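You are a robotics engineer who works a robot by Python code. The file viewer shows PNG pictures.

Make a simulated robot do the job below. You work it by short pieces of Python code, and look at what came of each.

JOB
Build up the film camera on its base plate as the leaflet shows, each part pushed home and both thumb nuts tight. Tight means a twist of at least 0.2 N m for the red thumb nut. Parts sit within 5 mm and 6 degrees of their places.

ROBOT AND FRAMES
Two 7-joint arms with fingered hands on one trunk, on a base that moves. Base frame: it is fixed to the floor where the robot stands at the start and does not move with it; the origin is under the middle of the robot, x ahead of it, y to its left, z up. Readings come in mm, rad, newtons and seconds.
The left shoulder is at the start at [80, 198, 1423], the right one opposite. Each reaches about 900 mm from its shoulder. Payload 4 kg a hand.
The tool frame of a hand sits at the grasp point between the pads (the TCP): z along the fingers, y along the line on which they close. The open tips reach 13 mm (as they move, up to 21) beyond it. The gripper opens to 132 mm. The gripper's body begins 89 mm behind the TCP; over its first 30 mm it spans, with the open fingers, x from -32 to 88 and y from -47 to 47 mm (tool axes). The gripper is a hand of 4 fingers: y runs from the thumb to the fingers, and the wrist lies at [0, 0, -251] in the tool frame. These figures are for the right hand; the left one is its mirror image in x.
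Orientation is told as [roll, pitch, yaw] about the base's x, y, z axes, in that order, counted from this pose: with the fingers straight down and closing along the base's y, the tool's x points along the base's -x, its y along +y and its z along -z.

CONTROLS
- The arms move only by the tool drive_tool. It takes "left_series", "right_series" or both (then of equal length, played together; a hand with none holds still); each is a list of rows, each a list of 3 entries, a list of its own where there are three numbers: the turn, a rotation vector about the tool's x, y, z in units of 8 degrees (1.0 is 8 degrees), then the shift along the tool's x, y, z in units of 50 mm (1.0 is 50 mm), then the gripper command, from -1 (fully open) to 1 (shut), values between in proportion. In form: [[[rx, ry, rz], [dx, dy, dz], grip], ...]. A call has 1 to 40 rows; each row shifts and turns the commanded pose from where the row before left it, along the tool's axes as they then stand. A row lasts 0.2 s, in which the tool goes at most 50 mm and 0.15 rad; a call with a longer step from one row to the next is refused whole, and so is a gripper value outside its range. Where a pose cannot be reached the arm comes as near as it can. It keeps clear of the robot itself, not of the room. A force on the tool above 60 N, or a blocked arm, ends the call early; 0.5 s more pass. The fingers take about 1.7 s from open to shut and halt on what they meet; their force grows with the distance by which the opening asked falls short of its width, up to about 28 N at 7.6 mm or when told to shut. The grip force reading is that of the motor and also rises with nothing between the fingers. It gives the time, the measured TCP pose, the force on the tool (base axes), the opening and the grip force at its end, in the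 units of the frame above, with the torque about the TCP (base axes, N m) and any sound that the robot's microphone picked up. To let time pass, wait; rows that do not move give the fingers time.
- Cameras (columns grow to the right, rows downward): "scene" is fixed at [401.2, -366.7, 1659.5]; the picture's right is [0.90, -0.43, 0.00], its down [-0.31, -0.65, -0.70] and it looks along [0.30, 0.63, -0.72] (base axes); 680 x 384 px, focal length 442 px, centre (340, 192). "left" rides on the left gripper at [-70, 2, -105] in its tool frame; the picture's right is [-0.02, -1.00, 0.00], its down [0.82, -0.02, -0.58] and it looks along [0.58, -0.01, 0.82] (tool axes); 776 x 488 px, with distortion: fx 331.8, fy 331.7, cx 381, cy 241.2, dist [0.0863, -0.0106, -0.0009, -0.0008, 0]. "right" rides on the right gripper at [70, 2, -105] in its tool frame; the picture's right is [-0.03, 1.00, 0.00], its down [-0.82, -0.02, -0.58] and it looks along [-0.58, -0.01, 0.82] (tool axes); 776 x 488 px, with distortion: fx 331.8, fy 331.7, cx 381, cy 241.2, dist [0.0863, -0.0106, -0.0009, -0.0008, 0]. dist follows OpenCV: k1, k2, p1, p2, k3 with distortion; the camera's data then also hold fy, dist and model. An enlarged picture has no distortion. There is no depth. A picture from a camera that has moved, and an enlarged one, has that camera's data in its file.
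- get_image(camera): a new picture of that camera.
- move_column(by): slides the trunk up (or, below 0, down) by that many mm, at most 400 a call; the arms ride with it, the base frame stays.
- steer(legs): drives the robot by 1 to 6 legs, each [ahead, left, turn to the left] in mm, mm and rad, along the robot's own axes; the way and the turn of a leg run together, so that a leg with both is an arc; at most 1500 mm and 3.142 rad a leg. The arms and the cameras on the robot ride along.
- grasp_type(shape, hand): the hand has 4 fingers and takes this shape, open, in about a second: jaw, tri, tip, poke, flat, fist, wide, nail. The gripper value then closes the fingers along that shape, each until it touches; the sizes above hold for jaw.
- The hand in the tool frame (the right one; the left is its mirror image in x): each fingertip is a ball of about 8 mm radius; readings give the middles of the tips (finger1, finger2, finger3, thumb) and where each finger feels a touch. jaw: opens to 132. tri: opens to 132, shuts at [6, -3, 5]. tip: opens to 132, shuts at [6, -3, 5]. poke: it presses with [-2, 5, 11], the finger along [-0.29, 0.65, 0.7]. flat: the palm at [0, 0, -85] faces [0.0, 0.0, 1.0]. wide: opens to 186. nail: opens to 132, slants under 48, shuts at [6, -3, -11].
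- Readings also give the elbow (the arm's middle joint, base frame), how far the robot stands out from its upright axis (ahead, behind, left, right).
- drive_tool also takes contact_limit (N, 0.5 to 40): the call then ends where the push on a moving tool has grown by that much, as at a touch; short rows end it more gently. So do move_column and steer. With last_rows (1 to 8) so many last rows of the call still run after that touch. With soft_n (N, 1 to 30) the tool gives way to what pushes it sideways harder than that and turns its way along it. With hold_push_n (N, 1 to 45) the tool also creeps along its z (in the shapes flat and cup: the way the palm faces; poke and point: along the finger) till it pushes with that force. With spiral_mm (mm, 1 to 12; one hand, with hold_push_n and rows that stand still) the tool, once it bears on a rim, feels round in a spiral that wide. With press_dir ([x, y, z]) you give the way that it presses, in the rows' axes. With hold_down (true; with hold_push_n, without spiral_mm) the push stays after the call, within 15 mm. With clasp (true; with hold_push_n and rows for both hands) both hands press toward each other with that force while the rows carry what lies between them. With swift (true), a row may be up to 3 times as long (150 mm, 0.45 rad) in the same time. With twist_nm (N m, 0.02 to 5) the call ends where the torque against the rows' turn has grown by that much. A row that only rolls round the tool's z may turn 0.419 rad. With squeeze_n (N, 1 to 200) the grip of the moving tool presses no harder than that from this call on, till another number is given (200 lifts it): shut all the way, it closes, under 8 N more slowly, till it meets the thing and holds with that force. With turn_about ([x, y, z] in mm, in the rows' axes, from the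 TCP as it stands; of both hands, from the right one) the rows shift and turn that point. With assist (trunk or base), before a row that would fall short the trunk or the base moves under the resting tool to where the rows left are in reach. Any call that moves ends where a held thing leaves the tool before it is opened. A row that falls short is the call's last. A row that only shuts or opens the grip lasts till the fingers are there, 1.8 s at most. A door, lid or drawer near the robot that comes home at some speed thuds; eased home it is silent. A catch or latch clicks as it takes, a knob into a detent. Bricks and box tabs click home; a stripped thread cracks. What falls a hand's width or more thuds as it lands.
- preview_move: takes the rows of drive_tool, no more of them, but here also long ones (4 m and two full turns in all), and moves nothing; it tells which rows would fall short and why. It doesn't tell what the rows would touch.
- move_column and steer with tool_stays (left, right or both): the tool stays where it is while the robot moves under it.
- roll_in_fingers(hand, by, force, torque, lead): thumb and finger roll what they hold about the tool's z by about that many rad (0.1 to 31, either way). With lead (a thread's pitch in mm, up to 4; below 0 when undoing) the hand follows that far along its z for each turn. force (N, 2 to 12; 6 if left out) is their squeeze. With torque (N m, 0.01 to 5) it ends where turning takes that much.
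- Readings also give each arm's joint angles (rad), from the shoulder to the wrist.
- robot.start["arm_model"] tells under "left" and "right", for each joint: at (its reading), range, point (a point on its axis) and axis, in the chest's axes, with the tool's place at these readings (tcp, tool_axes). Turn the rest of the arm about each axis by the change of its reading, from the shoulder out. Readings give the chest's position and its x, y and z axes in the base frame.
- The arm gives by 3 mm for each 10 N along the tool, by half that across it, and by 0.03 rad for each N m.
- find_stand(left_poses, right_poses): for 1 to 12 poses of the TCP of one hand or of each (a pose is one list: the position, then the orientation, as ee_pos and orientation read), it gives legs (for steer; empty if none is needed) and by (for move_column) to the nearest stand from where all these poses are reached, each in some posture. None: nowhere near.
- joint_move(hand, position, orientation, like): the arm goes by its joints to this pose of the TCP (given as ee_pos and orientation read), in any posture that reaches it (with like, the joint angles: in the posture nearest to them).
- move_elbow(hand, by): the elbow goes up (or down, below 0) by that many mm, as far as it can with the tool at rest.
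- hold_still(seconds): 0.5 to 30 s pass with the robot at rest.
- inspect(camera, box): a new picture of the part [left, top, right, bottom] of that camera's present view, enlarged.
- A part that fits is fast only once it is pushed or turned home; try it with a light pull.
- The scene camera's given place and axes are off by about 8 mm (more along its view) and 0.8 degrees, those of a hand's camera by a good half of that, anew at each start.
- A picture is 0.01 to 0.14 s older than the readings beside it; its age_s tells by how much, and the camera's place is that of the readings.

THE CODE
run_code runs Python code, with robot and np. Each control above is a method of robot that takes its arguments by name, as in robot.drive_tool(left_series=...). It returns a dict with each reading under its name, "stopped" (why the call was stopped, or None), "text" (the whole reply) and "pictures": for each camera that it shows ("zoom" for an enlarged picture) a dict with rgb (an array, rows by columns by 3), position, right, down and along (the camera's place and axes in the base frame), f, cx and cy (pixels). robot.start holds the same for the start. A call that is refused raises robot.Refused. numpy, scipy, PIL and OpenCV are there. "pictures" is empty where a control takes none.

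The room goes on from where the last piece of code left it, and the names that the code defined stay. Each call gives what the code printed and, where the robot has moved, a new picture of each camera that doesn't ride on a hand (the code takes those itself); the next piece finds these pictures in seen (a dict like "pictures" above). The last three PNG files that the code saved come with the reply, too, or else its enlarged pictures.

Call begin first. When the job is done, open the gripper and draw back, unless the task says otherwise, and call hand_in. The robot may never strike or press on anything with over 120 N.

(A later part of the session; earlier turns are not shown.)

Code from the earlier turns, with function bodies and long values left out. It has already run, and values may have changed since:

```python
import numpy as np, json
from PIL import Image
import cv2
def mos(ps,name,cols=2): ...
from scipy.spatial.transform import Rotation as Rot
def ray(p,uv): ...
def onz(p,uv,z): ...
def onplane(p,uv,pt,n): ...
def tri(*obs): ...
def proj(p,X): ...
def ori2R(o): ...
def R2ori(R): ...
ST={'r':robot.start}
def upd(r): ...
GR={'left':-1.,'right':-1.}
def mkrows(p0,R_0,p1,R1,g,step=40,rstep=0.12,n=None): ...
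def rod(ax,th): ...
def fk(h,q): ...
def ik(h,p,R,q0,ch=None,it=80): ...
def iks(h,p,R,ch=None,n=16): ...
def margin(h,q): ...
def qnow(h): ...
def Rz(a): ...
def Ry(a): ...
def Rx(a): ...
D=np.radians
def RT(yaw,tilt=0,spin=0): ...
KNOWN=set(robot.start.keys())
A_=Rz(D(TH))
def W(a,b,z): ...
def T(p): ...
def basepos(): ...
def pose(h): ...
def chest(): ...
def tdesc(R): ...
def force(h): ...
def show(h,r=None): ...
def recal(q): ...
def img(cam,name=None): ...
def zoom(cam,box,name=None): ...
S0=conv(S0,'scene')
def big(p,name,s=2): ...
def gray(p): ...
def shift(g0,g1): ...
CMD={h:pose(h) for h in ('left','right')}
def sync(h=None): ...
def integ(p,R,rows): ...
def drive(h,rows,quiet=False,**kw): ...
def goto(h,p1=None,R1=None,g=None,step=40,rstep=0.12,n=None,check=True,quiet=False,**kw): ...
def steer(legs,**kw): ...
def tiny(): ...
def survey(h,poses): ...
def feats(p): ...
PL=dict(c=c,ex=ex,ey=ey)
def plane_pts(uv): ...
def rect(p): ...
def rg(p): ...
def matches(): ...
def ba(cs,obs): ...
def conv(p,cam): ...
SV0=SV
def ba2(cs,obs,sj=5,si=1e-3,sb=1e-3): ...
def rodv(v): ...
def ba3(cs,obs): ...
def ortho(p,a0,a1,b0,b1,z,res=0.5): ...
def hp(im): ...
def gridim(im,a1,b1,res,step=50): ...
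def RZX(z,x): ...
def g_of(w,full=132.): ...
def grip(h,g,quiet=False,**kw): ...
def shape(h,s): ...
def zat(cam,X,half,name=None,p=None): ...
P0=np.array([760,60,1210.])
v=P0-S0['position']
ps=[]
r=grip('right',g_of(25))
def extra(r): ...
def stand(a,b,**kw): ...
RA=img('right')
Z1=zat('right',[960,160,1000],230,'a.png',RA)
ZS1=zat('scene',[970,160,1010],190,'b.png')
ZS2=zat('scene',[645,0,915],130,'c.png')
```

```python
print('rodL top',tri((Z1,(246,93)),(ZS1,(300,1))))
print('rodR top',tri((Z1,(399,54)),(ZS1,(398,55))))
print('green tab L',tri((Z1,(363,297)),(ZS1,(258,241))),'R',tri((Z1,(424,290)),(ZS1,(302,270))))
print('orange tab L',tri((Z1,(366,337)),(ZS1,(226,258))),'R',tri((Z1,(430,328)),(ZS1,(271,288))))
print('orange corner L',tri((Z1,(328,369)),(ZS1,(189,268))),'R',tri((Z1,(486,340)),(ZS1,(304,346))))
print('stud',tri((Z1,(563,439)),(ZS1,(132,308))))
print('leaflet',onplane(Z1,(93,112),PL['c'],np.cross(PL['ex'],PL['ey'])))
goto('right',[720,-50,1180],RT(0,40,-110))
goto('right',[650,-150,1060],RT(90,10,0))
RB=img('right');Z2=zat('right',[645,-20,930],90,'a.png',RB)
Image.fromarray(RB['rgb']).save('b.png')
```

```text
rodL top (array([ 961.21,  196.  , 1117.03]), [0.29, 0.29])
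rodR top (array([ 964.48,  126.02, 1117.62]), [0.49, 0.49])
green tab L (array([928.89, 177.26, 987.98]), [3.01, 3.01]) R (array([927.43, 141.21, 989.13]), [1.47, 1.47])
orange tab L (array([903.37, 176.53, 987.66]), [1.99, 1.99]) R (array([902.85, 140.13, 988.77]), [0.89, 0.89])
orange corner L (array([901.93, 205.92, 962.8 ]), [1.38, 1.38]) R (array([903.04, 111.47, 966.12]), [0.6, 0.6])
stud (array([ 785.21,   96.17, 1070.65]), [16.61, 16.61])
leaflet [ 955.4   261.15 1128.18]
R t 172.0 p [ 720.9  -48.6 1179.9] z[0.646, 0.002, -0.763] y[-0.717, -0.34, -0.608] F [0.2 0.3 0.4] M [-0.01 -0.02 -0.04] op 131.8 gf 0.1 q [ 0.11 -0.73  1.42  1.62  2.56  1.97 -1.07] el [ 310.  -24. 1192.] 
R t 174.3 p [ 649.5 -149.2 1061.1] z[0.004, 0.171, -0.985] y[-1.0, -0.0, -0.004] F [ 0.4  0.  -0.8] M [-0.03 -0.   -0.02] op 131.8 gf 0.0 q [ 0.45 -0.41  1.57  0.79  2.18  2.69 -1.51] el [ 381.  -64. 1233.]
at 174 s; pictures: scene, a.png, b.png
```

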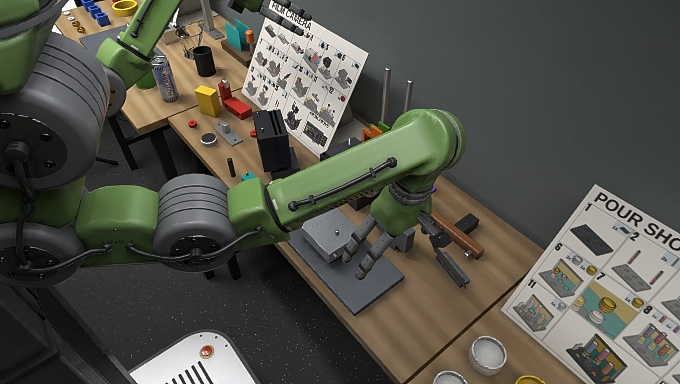

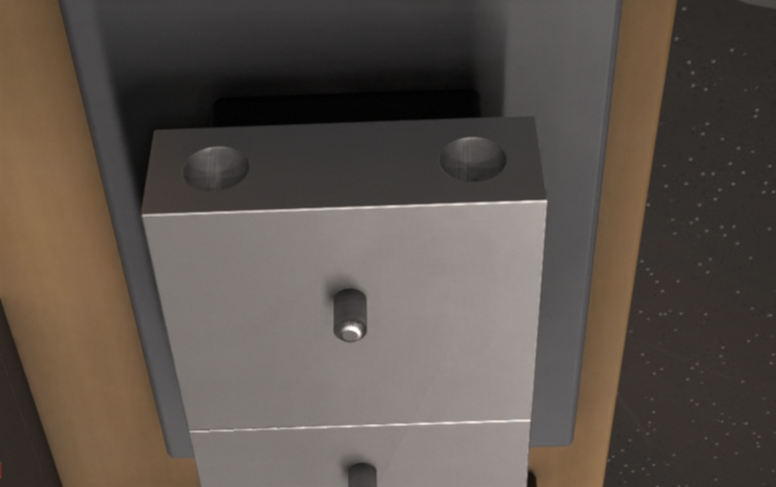

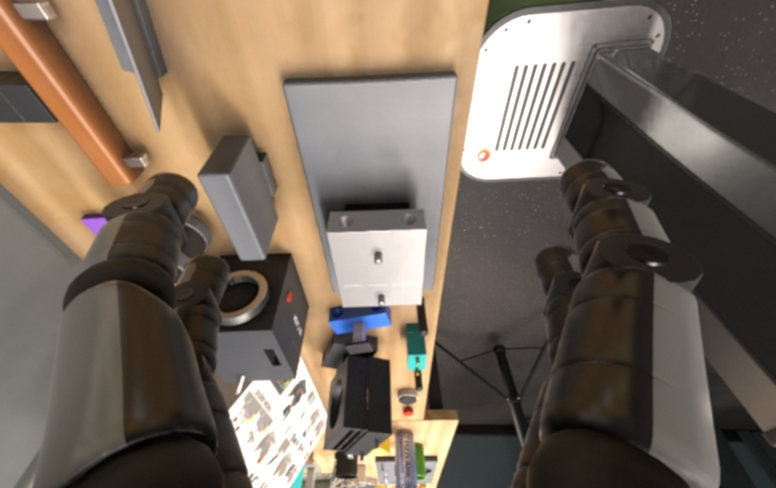

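```python
from scipy.ndimage import map_coordinates
def unit(v): v=np.array(v,float);return v/np.linalg.norm(v)
def seg(a,b,n=10):
    a=np.array(a,float);b=np.array(b,float);t=(np.arange(n)+0.5)/n*0.9+0.05
    return a+np.outer(t,b-a),np.tile(unit(b-a),(n,1)),np.ones(n,bool)
def Box(c,R,lo,hi,n=10,skip=()):
    def f(cam):
        l=R.T@(cam-np.array(c));out=[];B=np.array([lo,hi],float)
        for k in range(3):
            i,j=[m for m in range(3) if m!=k]
            for si in (0,1):
                for sj in (0,1):
                    a=np.zeros(3);a[i]=B[si,i];a[j]=B[sj,j];b=a.copy();a[k]=B[0,k];b[k]=B[1,k]
                    vis=((l[i]-B[si,i])*(2*si-1)>0) or ((l[j]-B[sj,j])*(2*sj-1)>0)
                    if (i,si) in skip or (j,sj) in skip: vis=False
                    P,Tn,V=seg(c+R@a,c+R@b,n);out.append((P,Tn,V&vis))
        return out
    return f
def Circ(c,nv,r,n=20,both=False):
    def f(cam):
        nn=unit(nv);u=unit(np.cross(nn,[0.31,0.52,0.79]));v=np.cross(nn,u);t=np.arange(n)*2*np.pi/n
        return [(np.array(c)+r*(np.outer(np.cos(t),u)+np.outer(np.sin(t),v)),np.outer(-np.sin(t),u)+np.outer(np.cos(t),v),np.full(n,both or (cam-c)@nn>0))]
    return f
def Cyl(a,b,r,n=14):
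    def f(cam):
        a_=np.array(a,float);b_=np.array(b,float);ax=unit(b_-a_);d=cam-a_;d=d-ax*(d@ax);L=np.linalg.norm(d);d/=L;s=np.cross(ax,d)
        return [seg(a_+o,b_+o,n) for o in (r*(d*r/L+sg*s*np.sqrt(1-(r/L)**2)) for sg in (1,-1))]
    return f
def Seg(a,b,n=10): return lambda cam:[seg(a,b,n)]
def samples(prims,p):
    o=[e for f in prims for e in f(p['position'])]
    return [np.concatenate([e[k] for e in o]) for k in range(3)]
def fit(model,x0,ims,ws=(10,5,3),sig=None,thr=2.0,masks=None,verbose=True):
    x=np.array(x0,float);x0=x.copy();sig=np.full(len(x),30.) if sig is None else np.array(sig,float)
    for p in ims:
        if 'sm' not in p: p['sm']=cv2.GaussianBlur(np.sqrt(p['rgb'].astype(np.float32)/255)*255,(0,0),1.0)
    for w in ws:
        data=[]
        for ii,p in enumerate(ims):
            P,Tn,V=samples(model(x),p);uv=proj(p,P);t=proj(p,P+0.2*Tn)-uv;t/=np.linalg.norm(t,axis=1)[:,None]+1e-9;nn=np.stack([-t[:,1],t[:,0]],1)
            H,Wd=p['rgb'].shape[:2];V=V&(uv[:,0]>w+2)&(uv[:,0]<Wd-w-2)&(uv[:,1]>w+2)&(uv[:,1]<H-w-2)&((P-p['position'])@p['along']>10)
            if masks and masks[ii] is not None: V&=masks[ii](uv)
            s=np.arange(-w-1,w+1.01,0.5);prof=0
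            for k in (-2,0,2):
                q=uv[:,None]+s[None,:,None]*nn[:,None]+k*t[:,None]
                prof=prof+np.stack([map_coordinates(p['sm'][...,c],[q[...,1],q[...,0]],order=1,mode='nearest') for c in range(3)],-1)/3
            g=np.linalg.norm(prof[:,2:]-prof[:,:-2],axis=-1);ss=s[1:-1]
            k=np.argmax(g*np.exp(-0.5*(ss/w)**2),1);ar=np.arange(len(k));gm=g[ar,k]
            V&=(gm>thr)&(k>0)&(k<len(ss)-1);k=np.clip(k,1,len(ss)-2)
            den=g[ar,k-1]-2*g[ar,k]+g[ar,k+1];off=ss[k]+0.5*np.clip(0.5*(g[ar,k-1]-g[ar,k+1])/np.where(den<-1e-6,den,-1e9),-1,1)
            data.append((V,uv+off[:,None]*nn,nn))
        def res(x):
            m=model(x);return np.concatenate([((proj(p,samples(m,p)[0])-tg)*nn).sum(1)[V] for p,(V,tg,nn) in zip(ims,data)])
        r=res(x);J=np.stack([(res(x+1e-2*e)-r)/1e-2 for e in np.eye(len(x))],1);dx=np.zeros(len(x))
        for it in range(8):
            e=r+J@dx;wt=1/(1+(e/max(w/(2+it*0.5),0.6))**2)
            Hs=(J*wt[:,None]).T@J+np.diag(1/sig**2);dx=-np.linalg.solve(Hs,J.T@(wt*r)+(x-x0)/sig**2)
        x=x+dx
    e=r+J@dx
    if verbose: print('fit',x.round(2),'sd',np.sqrt(np.diag(np.linalg.inv(Hs))).round(2),'n',len(e),'inl',int((np.abs(e)<1).sum()))
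    return x
def overlay(p,prims,pts=None,s=1):
    im=cv2.resize(p['rgb'],None,fx=s,fy=s,interpolation=cv2.INTER_CUBIC) if s!=1 else p['rgb'].copy()
    if prims:
        P,Tn,V=samples(prims,p)
        for u in proj(p,P[V]):
            if np.abs(u).max()<5000: cv2.circle(im,(int(round((u[0]+.5)*s-.5)),int(round((u[1]+.5)*s-.5))),1,(0,255,0),-1)
    if pts is not None:
        for u in proj(p,pts):
            if np.abs(u).max()<5000: cv2.drawMarker(im,(int(round(u[0]*s)),int(round(u[1]*s))),(255,0,255),0,9,1)
    return im
def bright(im,gm=0.6): return (255*(im/255.)**gm).astype(np.uint8)
for n_,u1,u2 in [('top near',(547,200),(313,261)),('top far',(143,214),(501,145)),('bot near',(534,117),(316,313)),('hole near',(473,159),(349,267)),('hole far',(216,168),(470,189)),('pin',(351,333),(360,136)),('seam near',(530,420),(188,135)),('seam far',(190,431),(372,23))]:
    print(n_,tri((Z2,u1),(ZS2,u2)))
print(onz(ZS2,(128,75),940))
```

```text
top near (array([609.84, -30.82, 930.52]), [1.39, 1.39])
top far (array([700.54, -30.57, 929.69]), [0.29, 0.29])
bot near (array([609.5 , -32.11, 901.21]), [0.24, 0.24])
hole near (array([625.24, -32.3 , 916.51]), [0.61, 0.61])
hole far (array([684.84, -31.48, 915.74]), [0.29, 0.29])
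pin (array([654.7 ,  -1.34, 941.58]), [0.55, 0.55])
seam near (array([608.78,  47.32, 930.58]), [0.27, 0.27])
seam far (array([699.46,  48.12, 931.  ]), [0.52, 0.52])
[604.    79.88 940.  ]
at 174 s; pictures: none, as the robot has not moved
```

```python
goto('right',[640,-130,990],RT(90,10,0))
Z3=zat('right',[655,-20,920],80)
def mbase(x):
    a,b,z,yaw,w,h,L,hz,hs,hr,p1,p2,ph=x;R=Rz(D(yaw));c=np.array([a,b,z])
    o=[Box(c,R,[-w/2,0,-h],[w/2,L,0],12)]
    for s in (-1,1): o.append(Circ(c+R@[s*hs,0,-hz],R@[0,-1,0],hr))
    for pb in (p1,p2): o.append(Cyl(c+R@[0,pb,1],c+R@[0,pb,ph],4,5))
    return o
xb=fit(mbase,[654.8,-31.5,930.5,0.3,90,29.5,120,14.5,30,8.5,30,100,10],[Z2,Z3,ZS2,SV0[10],SV0[11],SV0[12]],sig=[5]*12+[0.01],ws=(8,5,3,2))
def mrod(x): return [Cyl([x[0],x[1],1010],[x[2],x[3],1112],x[4]),]
xr1=fit(mrod,[961,196,961,196,7.5],[Z1,ZS1,SV0[8],SV0[9],SV0[10]],ws=(6,4,3))
xr2=fit(mrod,[964,126,964,126,7.5],[Z1,ZS1,SV0[8],SV0[9],SV0[10]],ws=(6,4,3))
mos([overlay(Z3,mbase(xb)),overlay(ZS2,mbase(xb)),overlay(Z1,mrod(xr1)+mrod(xr2)),overlay(ZS1,mrod(xr1)+mrod(xr2))],'a.png')
```

```text
R t 175.3 p [ 637.8 -124.2  991.3] z[0.004, 0.169, -0.986] y[-1.0, -0.0, -0.004] F [ 0.1 -0.4 -0.2] M [ 0.02 -0.03 -0.02] op 131.8 gf 0.0 q [ 0.4  -0.46  1.3   1.02  2.33  2.49 -1.32] el [ 358.  -53. 1185.] 
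fit [655.23 -31.11 929.31   0.63  91.56  29.68 120.29  14.69  30.06   7.82  29.94 100.1   10.  ] sd [0.03 0.08 0.09 0.04 0.07 0.1  0.14 0.08 0.05 0.04 0.18 0.2  0.01] n 672 inl 536
fit [962.48 196.6  962.55 197.09   7.58] sd [0.63 0.37 0.51 0.31 0.07] n 132 inl 109
fit [966.24 127.82 965.28 125.9    7.23] sd [0.56 0.24 0.5  0.21 0.09] n 134 inl 94
at 175 s; pictures: scene, a.png
```

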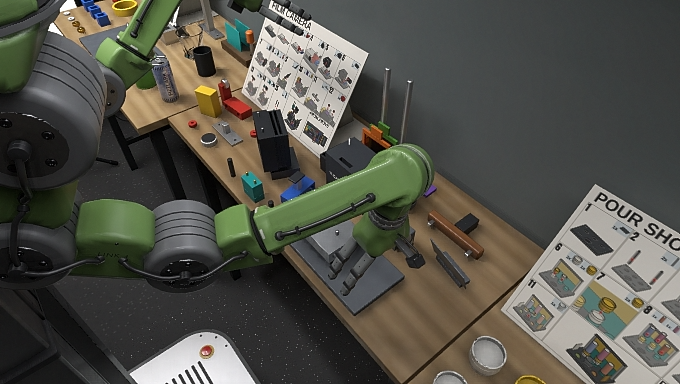

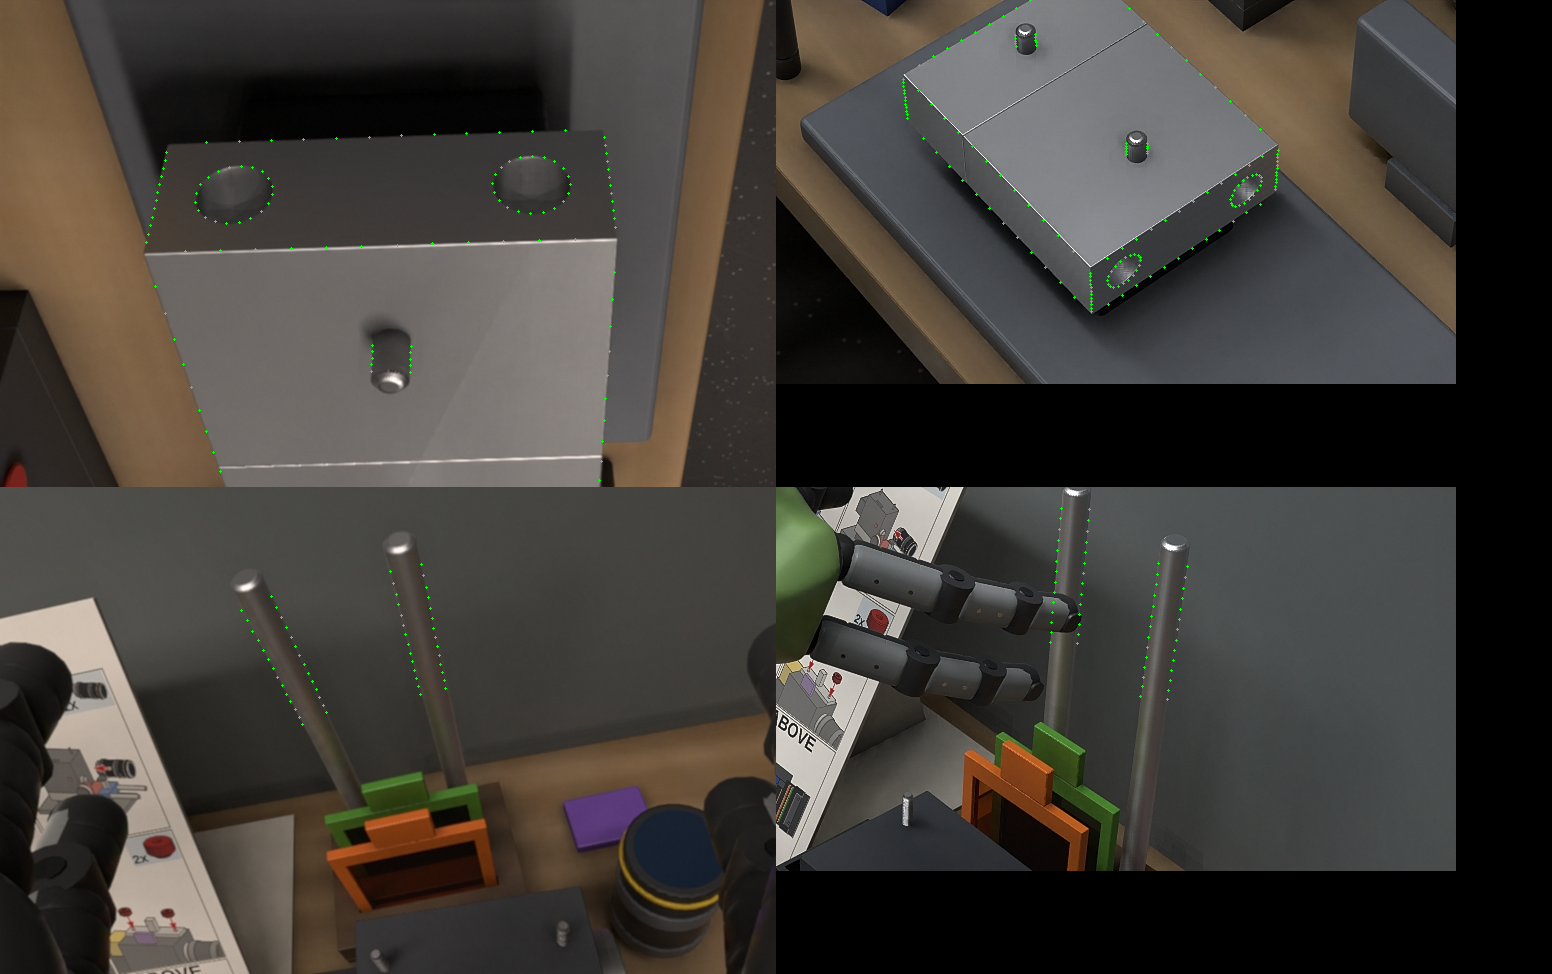

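```python
def wait(s=0.5,h=None):
    r=upd(robot.hold_still(seconds=s))
    if h: show(h)
    return r
wait(0.5,'right');wait(1,'right');print(CMD['right'][0],chest()[0])
goto('right',[640,-130,990]);print(chest()[0])
goto('right',[640,-130,1020]);print(chest()[0])
goto('right',[640,-130,990],step=10);print(chest()[0])
goto('right',[640,-140,990],step=5);print(chest()[0])
goto('right',[640,-130,990],step=5);print(chest()[0])
tiny()
```

```text
R t 175.8 p [ 637.8 -124.6  991.6] z[0.004, 0.169, -0.986] y[-1.0, -0.0, -0.004] F [ 0.9 -0.2 -0.4] M [-0.01 -0.01 -0.01] op 131.8 gf 0.1 q [ 0.4  -0.46  1.3   1.02  2.33  2.49 -1.32] el [ 358.  -53. 1185.] 
R t 176.8 p [ 637.9 -124.6  991.6] z[0.004, 0.169, -0.986] y[-1.0, -0.0, -0.004] F [-0.3 -0.  -0.3] M [0.05 0.02 0.02] op 131.8 gf 0.0 q [ 0.4  -0.46  1.3   1.02  2.33  2.49 -1.32] el [ 358.  -53. 1185.] 
[ 640. -130.  990.] [ 208.15  175.68 1420.6 ]
R t 177.0 p [ 637.9 -124.7  991.6] z[0.004, 0.169, -0.986] y[-1.0, -0.0, -0.004] F [-0.2 -0.1  0.1] M [ 0.    0.   -0.01] op 131.8 gf 0.0 q [ 0.4  -0.46  1.3   1.02  2.33  2.49 -1.32] el [ 358.  -53. 1185.] 
[ 208.15  175.68 1420.6 ]
R t 177.8 p [ 637.  -125.4 1019.4] z[0.003, 0.168, -0.986] y[-1.0, -0.0, -0.003] F [-1.   0.2  0.3] M [-0.02  0.    0.02] op 131.8 gf 0.0 q [ 0.41 -0.48  1.41  0.98  2.26  2.59 -1.39] el [ 356.  -50. 1202.] 
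[ 207.95  175.73 1420.6 ]
R t 178.9 p [ 637.8 -126.9  991.3] z[0.004, 0.169, -0.986] y[-1.0, -0.001, -0.004] F [ 0.8 -0.8 -1.1] M [ 0.    0.02 -0.01] op 131.8 gf 0.0 q [ 0.41 -0.45  1.3   1.02  2.33  2.5  -1.33] el [ 358.  -52. 1188.] 
[ 208.32  175.54 1420.6 ]
R t 179.7 p [ 639.  -137.   990.8] z[0.004, 0.169, -0.986] y[-1.0, -0.001, -0.004] F [ 0.7 -0.3  0.7] M [-0.02  0.01  0.  ] op 131.8 gf 0.1 q [ 0.43 -0.43  1.29  1.    2.33  2.49 -1.35] el [ 364.  -52. 1185.] 
[ 208.2   175.46 1420.6 ]
R t 180.4 p [ 638.4 -127.8  991.4] z[0.002, 0.168, -0.986] y[-1.0, -0.002, -0.002] F [ 0.1 -1.  -0.2] M [-0.03 -0.02 -0.01] op 131.8 gf 0.0 q [ 0.41 -0.44  1.29  1.02  2.33  2.49 -1.33] el [ 360.  -49. 1185.] 
[ 208.07  175.8  1420.6 ]
at 180 s; pictures: scene, t.png
```

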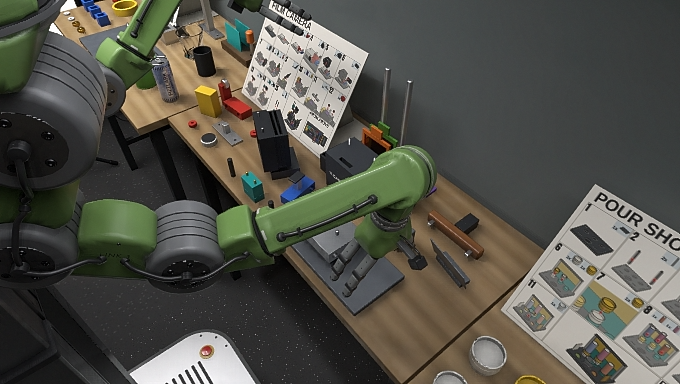

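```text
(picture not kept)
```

```python
def rel(h,dp=(0,0,0),dR=None,**kw):
    p,R=CMD[h];return goto(h,p+np.array(dp,float),R if dR is None else dR@R,**kw)
def settle(h,p1,R1,tol=0.9,rtol=0.003,n=3,verbose=True):
    for i in range(n):
        p,R=pose(h);e=np.array(p1)-p;w=Rot.from_matrix(R1@R.T).as_rotvec()
        if np.linalg.norm(e)<tol and np.linalg.norm(w)<rtol:break
        r=rel(h,e*0.85,rodv(w*0.85),check=False,quiet=True,step=10)
        if r['stopped']:break
    if verbose: show(h)
def go(h,p1,R1=None,**kw):
    if R1 is None:R1=CMD[h][1]
    r=goto(h,p1,R1,quiet=True,**kw)
    if r['stopped']: raise RuntimeError('stopped '+r['stopped'])
    settle(h,p1,R1)
goto('right',[680,-60,1130],RT(60,20,0),quiet=True)
goto('right',[780,60,1170],RT(0,50,-130),quiet=True)
goto('right',[860,127,1150],RT(0,80,-180),g=g_of(42))
go('right',[900,127,1068],RT(0,90,-180))
Z4=zoom('right',[230,90,540,290],'a.png');ZS=zat('scene',[900,127,1030],220,'b.png')
xr2=fit(mrod,xr2,[Z1,ZS1,Z4,ZS],ws=(6,4,3))
```

```text
R t 187.8 p [ 859.2  128.3 1149.5] z[0.984, 0.001, -0.176] y[0.001, -1.0, 0.001] F [ 0.9 -0.2  1.1] M [-0.01 -0.02 -0.02] op 42.3 gf 0.0 q [-0.43 -0.28  0.72  1.47  2.21  0.77 -1.08] el [ 337.    1. 1129.] 
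R t 190.2 p [ 900.6  126.5 1067.8] z[1.0, 0.0, -0.002] y[0.0, -1.0, -0.001] F [-0.6  0.9 -0.3] M [0.01 0.01 0.01] op 42.3 gf 0.0 q [-0.38  0.05  0.2   1.33  1.47  0.45 -0.13] el [ 366.   12. 1104.] 
fit [963.01 126.21 965.7  125.85   7.09] sd [0.45 0.12 0.41 0.1  0.04] n 108 inl 75
at 190 s; pictures: scene, a.png, b.png
```

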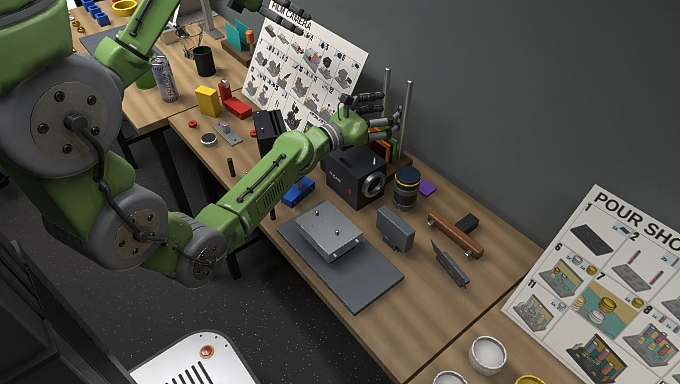

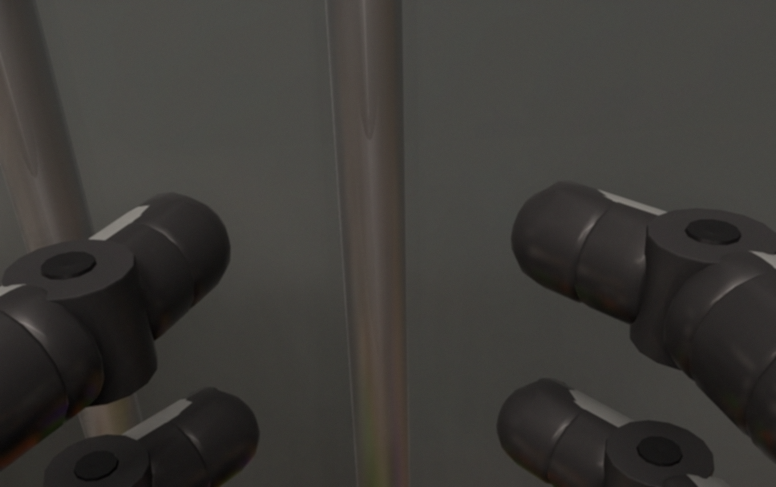

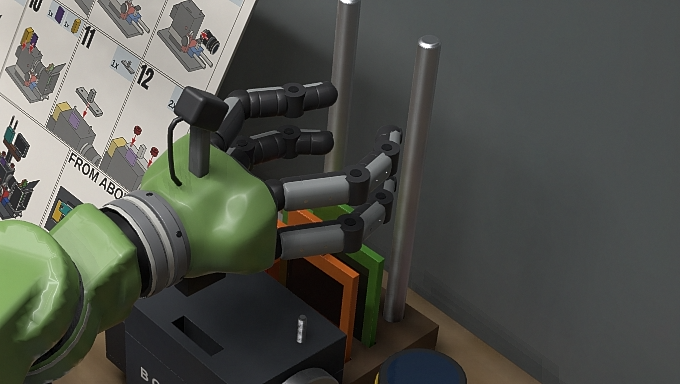

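```python
def tips(h):
    r=ST['r'];print({k:v for k,v in r.items() if k.startswith(h) and ('finger' in k or 'touch' in k)})
goto('right',[959.5,126,1068]+(CMD['right'][0]-pose('right')[0]),contact_limit=5,step=15)
settle('right',[960,126,1068],RT(0,90,-180))
r=grip('right',1);print(r['text'])
Z5=zoom('right',[230,90,540,290],'a.png');ZS=zat('scene',[960,127,1030],200,'b.png')
```

```text
R t 193.2 p [ 958.7  123.1 1068.7] z[1.0, -0.002, -0.002] y[-0.002, -1.0, -0.002] F [0.3 0.1 0.2] M [-0.01  0.02  0.04] op 42.3 gf 0.2 q [-0.33  0.27  0.1   1.15  1.34  0.39  0.05] el [ 420.   22. 1124.] 
R t 194.9 p [ 959.6  126.2 1066.2] z[1.0, -0.001, -0.005] y[-0.001, -1.0, -0.001] F [-0.1  0.3 -0.8] M [ 0.02 -0.01 -0.03] op 42.3 gf 0.0 q [-0.33  0.28  0.09  1.14  1.32  0.4   0.06] el [ 421.   26. 1122.] 
R t 196.4 p [ 959.7  126.1 1066.2] z[1.0, -0.005, -0.007] y[-0.005, -1.0, -0.001] F [ 0.7  0.9 -0.7] M [-0.04 -0.03  0.  ] op 9.2 gf 27.8 q [-0.33  0.28  0.09  1.14  1.32  0.4   0.06] el [ 421.   26. 1122.] 
   extra: {'right_touch': [[17.7, 7.5, 5.4], [-18.3, 8.6, 4.8], [-18.5, -7.1, 3.4], [18.2, -6.2, 4.9]]}
t: 196.4
left_ee_pos: [704.1, 601.2, 1209.1]
left_orientation: [-0.005, -0.873, 0.251]
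left_force: [-0.9, -0.9, -0.1]
left_mean force: [0.4, 0.02, 0.05]
left_wrist_torque: [-0.01, 0.0, 0.01]
left_opening: 131.9
left_grasp_force: 0.0
left_shape: jaw
left_fingertips: [[-18.2, 73.6, 4.9], [17.2, 73.7, 5.8], [18.1, -74.3, 5.2], [-17.6, -73.2, 5.3]]
left_joint angles: [0.117, -0.426, 1.393, 1.283, 0.586, -1.649, 1.977]
left_elbow: [271.5, 463.0, 1210.1]
right_ee_pos: [903.1, 348.2, 1066.2]
right_orientation: [-0.218, 1.564, -3.127]
right_force: [0.5, 1.0, -0.7]
right_mean force: [0.04, 0.13, 0.07]
right_wrist_torque: [-0.03, -0.04, 0.0]
right_opening: 9.2
right_grasp_force: 27.8
right_shape: jaw
right_fingertips: [[17.4, 13.5, 5.3], [-17.5, 13.4, 5.3], [-17.9, -11.0, 5.2], [18.0, -12.0, 5.2]]
right_touch: [[17.7, 7.5, 5.4], [-18.3, 8.6, 4.8], [-18.5, -7.1, 3.4], [18.2, -6.2, 4.9]]
right_joint angles: [-0.33, 0.284, 0.093, 1.138, 1.318, 0.396, 0.065]
right_elbow: [403.5, 123.9, 1122.0]
right joints allow a turn about the tool's z of: [2.967, -3.665]
trunk travel left (down, up): [-832.0, 8.0]
robot x, y, heading: [158.9, 220.2, 0.243]
stands out: [771.0, 275.0, 322.0, 283.0]
chest position: [159.5, 219.9, 1425.8]
chest axes: [[0.9703, 0.2417, -0.0022], [-0.2417, 0.9704, -0.0005], [0.0021, 0.001, 1.0]]
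stops so far: 3
at 196 s; pictures: scene, a.png, b.png
```

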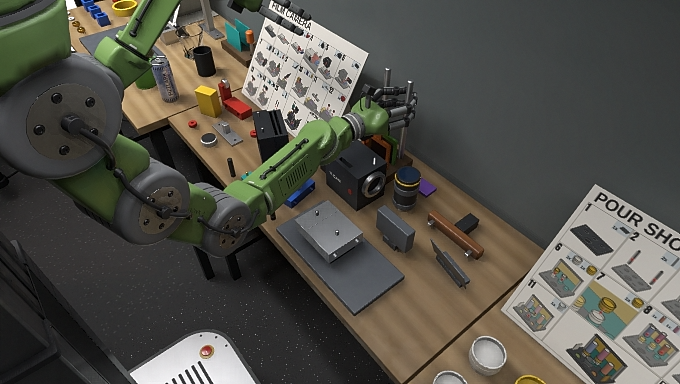

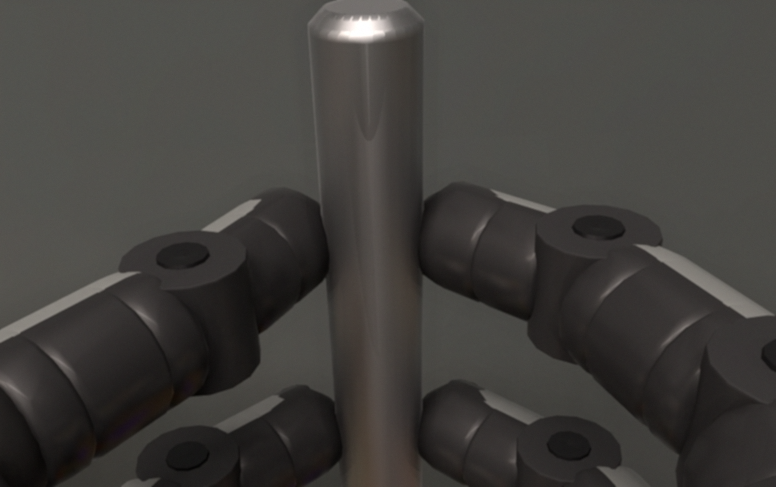

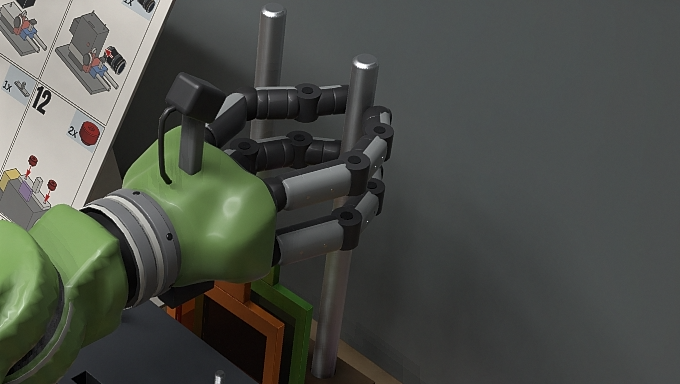

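```python
rel('right',[0,0,45],contact_limit=10,step=10)
rel('right',[0,0,120],step=25)
wait(1.0);print(ST['r']['right_mean force'],ST['r'].get('right_touch'));show('right')
ZS=zat('scene',[960,127,1120],260,'b.png')
```

```text
R t 198.7 p [ 960.8  124.9 1113.6] z[1.0, -0.002, 0.004] y[-0.002, -1.0, -0.001] F [ 0.6  0.3 -0.6] M [0.03 0.01 0.  ] op 9.5 gf 28.4 q [-0.33  0.17  0.31  1.15  1.63  0.39 -0.27] el [ 416.   26. 1130.] 
   extra: {'right_touch': [[17.8, 7.8, 5.1], [-17.6, 8.0, 5.2], [-18.3, -6.4, 3.9], [18.3, -5.8, 3.9]]}
R t 200.2 p [ 960.1  125.4 1233.2] z[1.0, 0.001, 0.005] y[0.001, -1.0, -0.001] F [ 0.5 -0.6 -1. ] M [ 0.01 -0.01  0.  ] op 9.5 gf 28.2 q [-0.33  0.01  0.76  1.14  2.19  0.55 -0.96] el [ 422.   27. 1166.] 
   extra: {'right_touch': [[18.7, 7.6, 4.8], [-18.0, 8.0, 4.9], [-18.0, -6.5, 3.7], [18.6, -5.5, 4.3]]}
[0.09, -0.06, -0.57] [[18.2, 7.9, 4.9], [-18.2, 7.9, 4.9], [-18.6, -7.3, 3.7], [18.5, -5.9, 3.7]]
R t 201.2 p [ 960.2  125.  1233.5] z[1.0, -0.002, 0.004] y[-0.002, -1.0, -0.001] F [ 0.6  0.2 -0.2] M [-0.01  0.02  0.02] op 9.5 gf 28.4 q [-0.33  0.01  0.76  1.14  2.19  0.55 -0.96] el [ 422.   27. 1166.]
at 201 s; pictures: scene, b.png
```

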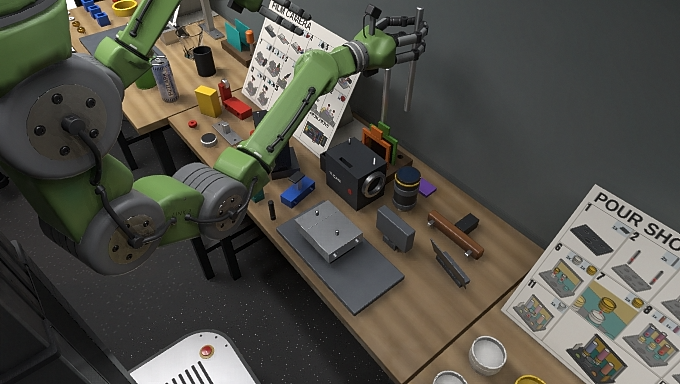

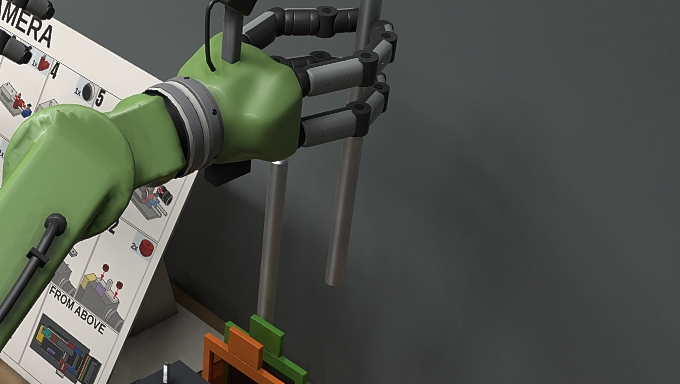

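```python
goto('right',[840,40,1240],RT(0,80,-175),quiet=True)
goto('right',[760,-60,1200],RT(0,45,-130),quiet=True)
goto('right',[690,-200,1080],RT(90,0,0),quiet=True)
YB=0.55
go('right',[687.5,-235,960],RT(90+YB,0,0))
RB=img('right','a.png');ZS=zat('scene',[685,-130,950],200,'b.png');print(ST['r'].get('right_touch'))
```

```text
R t 211.4 p [ 686.7 -235.6  959.1] z[-0.006, 0.002, -1.0] y[-1.0, -0.011, 0.006] F [ 0.2  0.6 -0.6] M [-0.07  0.02  0.  ] op 9.4 gf 28.1 q [ 0.5  -0.09  1.08  0.76  2.37  2.19 -1.27] el [ 413.  -89. 1188.] 
[[18.3, 7.5, 5.3], [-17.5, 7.5, 4.1], [-18.0, -6.7, 3.5], [18.2, -5.8, 4.4]]
at 211 s; pictures: scene, a.png, b.png
```

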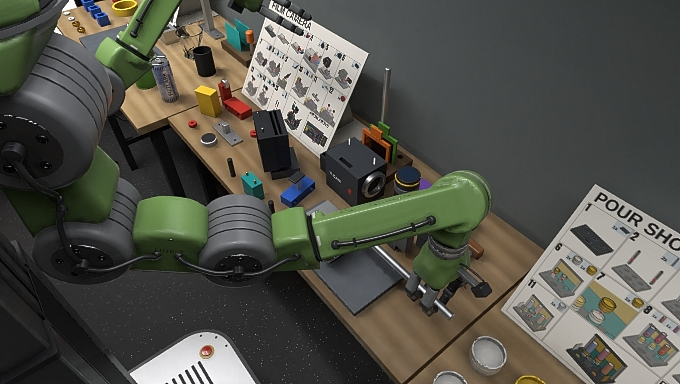

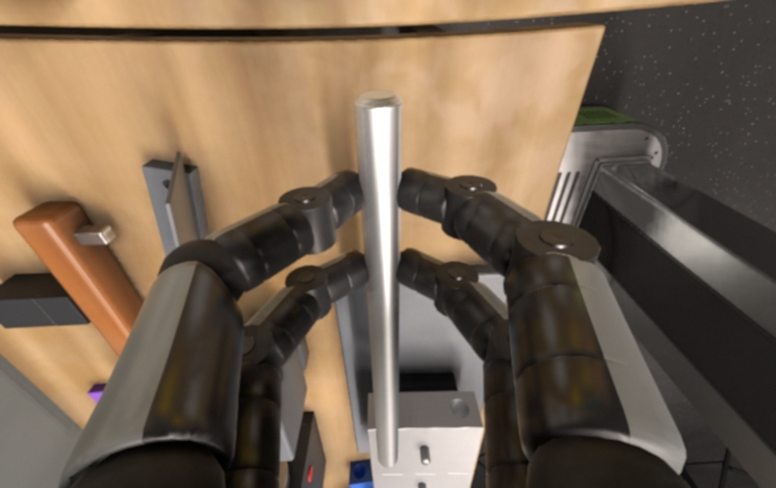

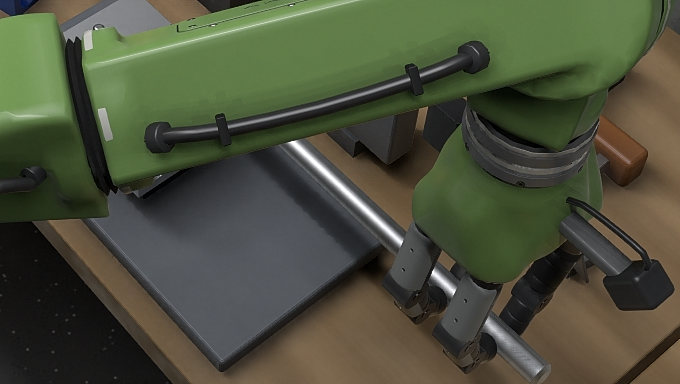

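```python
def conv(p,cam):
    q=dict(p);q['cam']=cam
    q['raw']=(T(p['position']),A_.T@np.array([p['right'],p['down'],p['along']]).T)
    q['poses']={h:pose(h) for h in ('left','right')}
    if cam!='scene': q['tool']=pose(cam)
    return recal(q)
def inframe(p,c,R):
    q=dict(p);q['position']=R.T@(p['position']-c)
    for k in ('right','down','along'):q[k]=R.T@p[k]
    return q
def intool(p,h): return inframe(p,*p['poses'][h])
def mrodh(x): return [Cyl([-185,x[0],x[1]],[45,x[2],x[3]],7.5,24),Circ([x[4],x[0],x[1]],[-1,0,0],7.5,12,True)]
goto('right',[700,-200,960],RT(60,0,0),quiet=True)
goto('right',[700,-120,1050],RT(150,0,0),quiet=True)
wait()
za=zoom('right',[230,250,540,445]);zb=zoom('right',[200,260,560,487]);zc=zoom('right',[230,70,540,265])
p,R=pose('right');ZS=zat('scene',p+R@[-70,0,5],190)
V=[intool(q,'right') for q in (zb,zc,ZS)]
xh=fit(mrodh,[1,4.5,1,4.5,-187],V,ws=(10,6,4,3))
mos([overlay(q,mrodh(xh)) for q in V],'a.png')
```

```text
fit [   0.34    6.48    1.07    2.8  -189.58] sd [0.08 0.24 0.08 0.37 0.55] n 98 inl 87
at 217 s; pictures: scene, a.png
```

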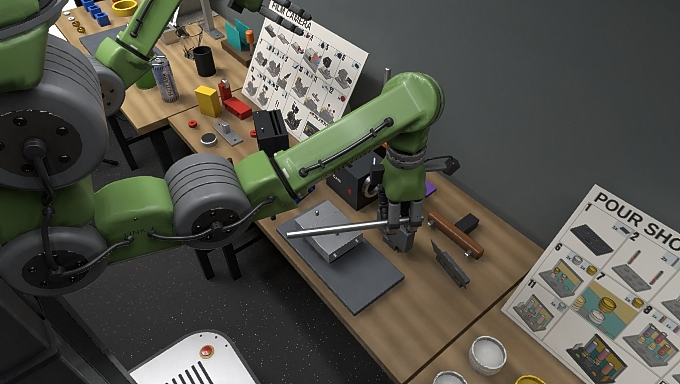

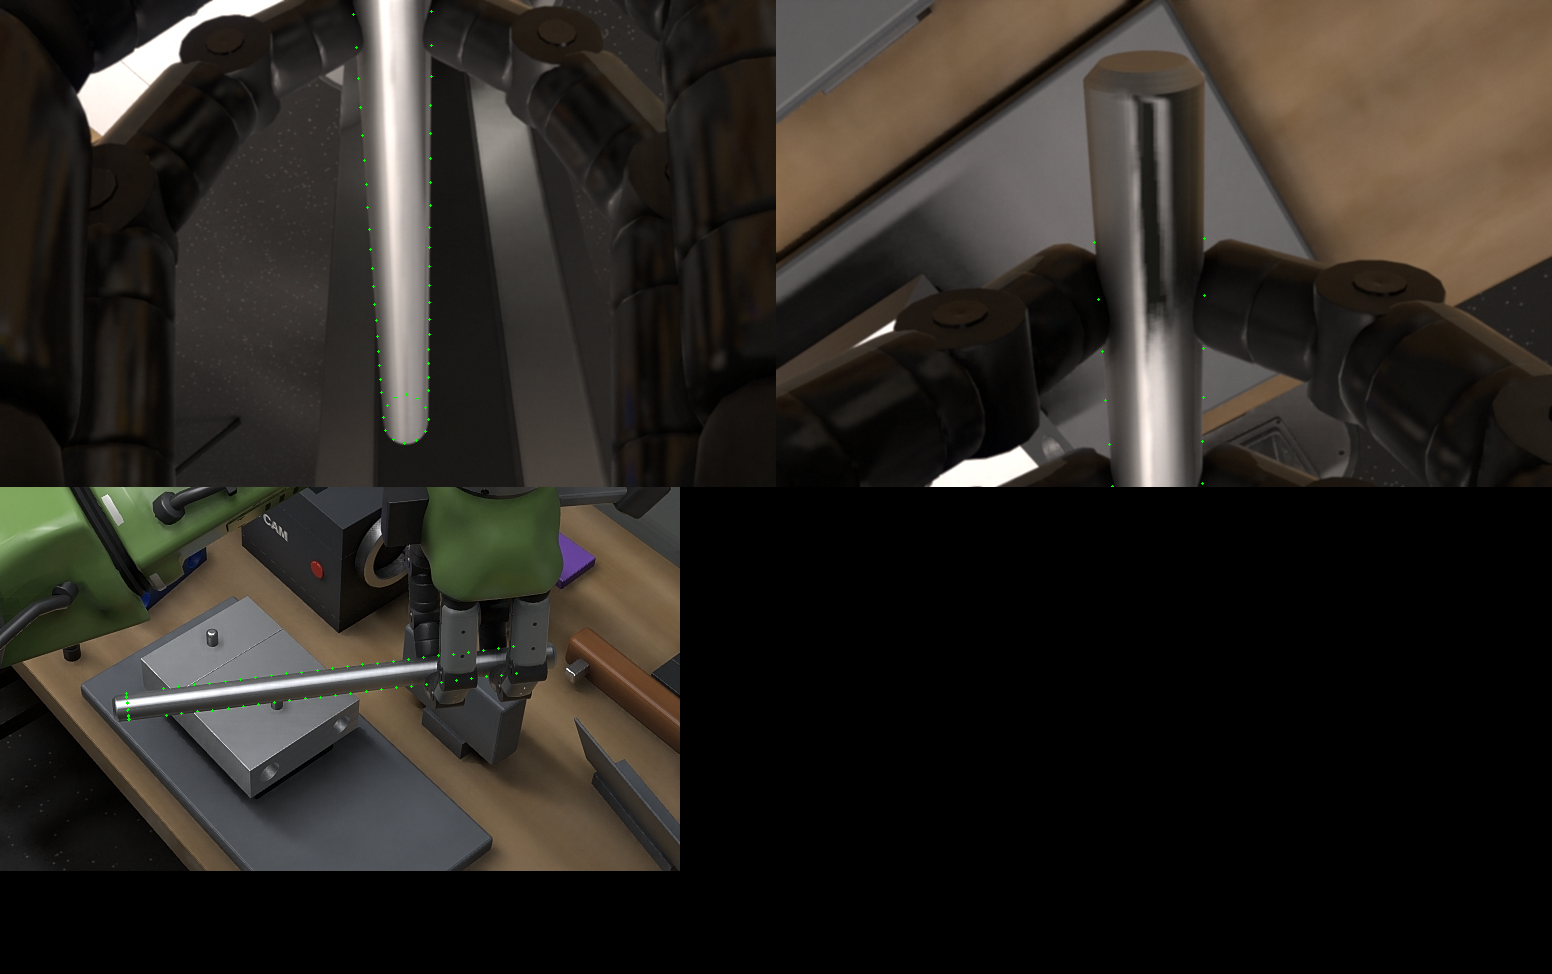

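```python
zs1=zat('scene',p+R@[-180,0,5],50);zs2=zat('scene',p+R@[30,0,5],50);zh=zoom('right',[320,405,450,487])
V2=[intool(q,'right') for q in (zs1,zs2,zh)]
mk=np.array([[x,0.3,6.5] for x in (-200,-195,-190,-185)]+[[x,1,3] for x in (45,50,55)])
mos([overlay(q,mrodh(xh),mk) for q in V2],'a.png')
```

```text
at 217 s; pictures: a.png
```

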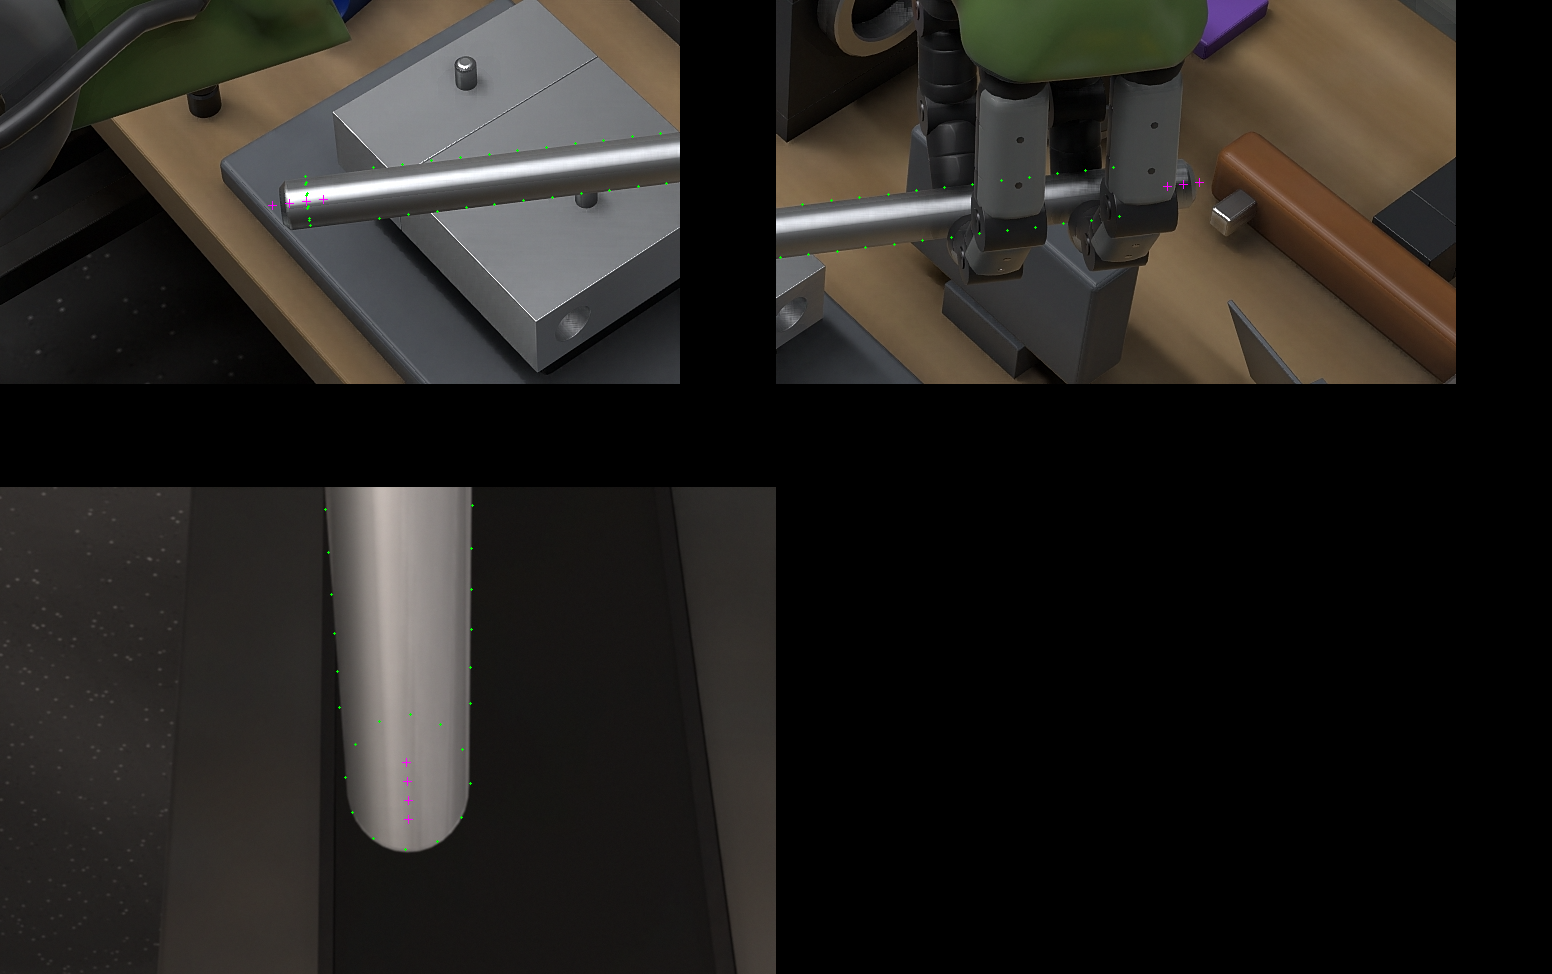

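```python
def mrodh(x): return [Cyl([-195.5,x[0],x[1]],[50,x[2],x[3]],7.5,30),Circ([-195.5,x[0],x[1]],[-1,0,0],7.5,24,True)]
xh=fit(mrodh,[0.3,8.6,1,3],V2+V[:2],ws=(4,3,2))
def frame_from(o,ax,up):
    x=unit(ax);z=np.array(up,float)-x*(np.array(up)@x);z=unit(z);return np.array(o,float),np.stack([x,np.cross(z,x),z],1)
def toolfor(Fw,Ft):
    # Fw: wanted frame of the part in the bench frame; Ft: the same frame in the tool frame
    R=Fw[1]@Ft[1].T;return Fw[0]-R@Ft[0],R
RB_=Rz(D(YB));CB=np.array([655.2,-31.2,929.5])
def BP(x,y,z): return CB+RB_@np.array([x,y,z],float)
tipT=np.array([-197.5,xh[0],xh[1]]);Ft=frame_from(tipT,tipT-np.array([50,xh[2],xh[3]]),[0,0,-1])
def rodpose(side,depth): return toolfor(frame_from(BP(side*30,depth,-14.7),RB_@[0,1,0],[0,0,1]),Ft)
p1,R1=rodpose(1,-8);print(p1)
goto('right',p1+[0,-20,70],R1,quiet=True)
goto('right',p1+[0,-10,0],R1,quiet=True,step=20)
go('right',p1,R1,step=5)
zh=zoom('right',[330,370,500,477]);
mos([overlay(zh,mbase(xb),[BP(30,0,-14.7)]),],'a.png',1)
```

```text
fit [0.28 8.55 1.08 1.73] sd [0.03 0.04 0.06 0.2 ] n 186 inl 130
[ 688.09 -236.55  917.91]
R t 222.5 p [ 687.7 -237.4  919. ] z[0.002, 0.029, -1.0] y[-1.0, -0.01, -0.002] F [ 0.9  0.5 -0.7] M [-0.07 -0.02  0.01] op 9.5 gf 27.8 q [ 0.51 -0.02  0.91  0.79  2.46  2.09 -1.22] el [ 414.  -93. 1174.]
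at 223 s; pictures: scene, a.png
```

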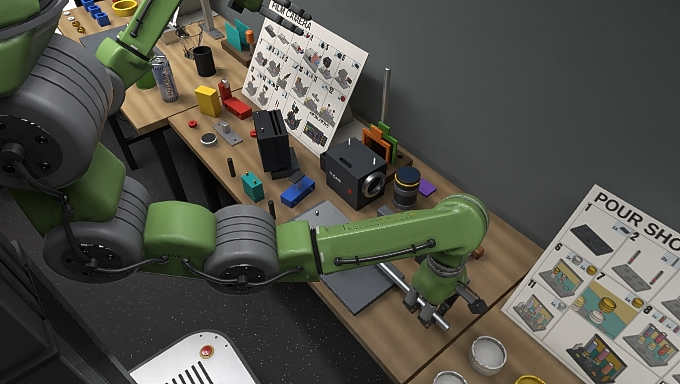

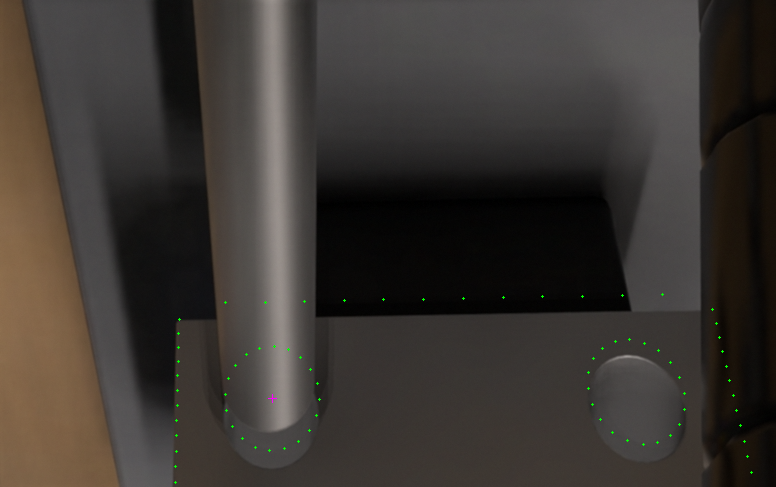

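```python
wait(1,'right')
zh=zoom('right',[330,370,500,477]);f1=img('right')
o=overlay(f1,mbase(xb),[BP(30,0,-14.7)],s=4)[370*4:477*4,330*4:500*4]
mos([overlay(zh,mbase(xb),[BP(30,0,-14.7)]),o],'a.png',2)
print({k:zh[k] for k in ('f','cx','cy','position','along','age_s')},f1['position'],f1['along'])
```

```text
R t 223.5 p [ 687.6 -237.1  918.8] z[0.002, 0.029, -1.0] y[-1.0, -0.01, -0.002] F [-0.  -0.1  0.3] M [-0.05  0.05 -0.01] op 9.5 gf 28.0 q [ 0.51 -0.02  0.91  0.79  2.46  2.09 -1.22] el [ 414.  -93. 1174.] 
{'f': 1542.5, 'cx': 233.7, 'cy': -578.5, 'position': array([ 685.77, -313.22, 1022.97]), 'along': array([ 0.01,  0.6 , -0.8 ]), 'age_s': 0.111} [ 685.77 -313.22 1022.97] [ 0.01  0.6  -0.8 ]
at 224 s; pictures: scene, a.png
```

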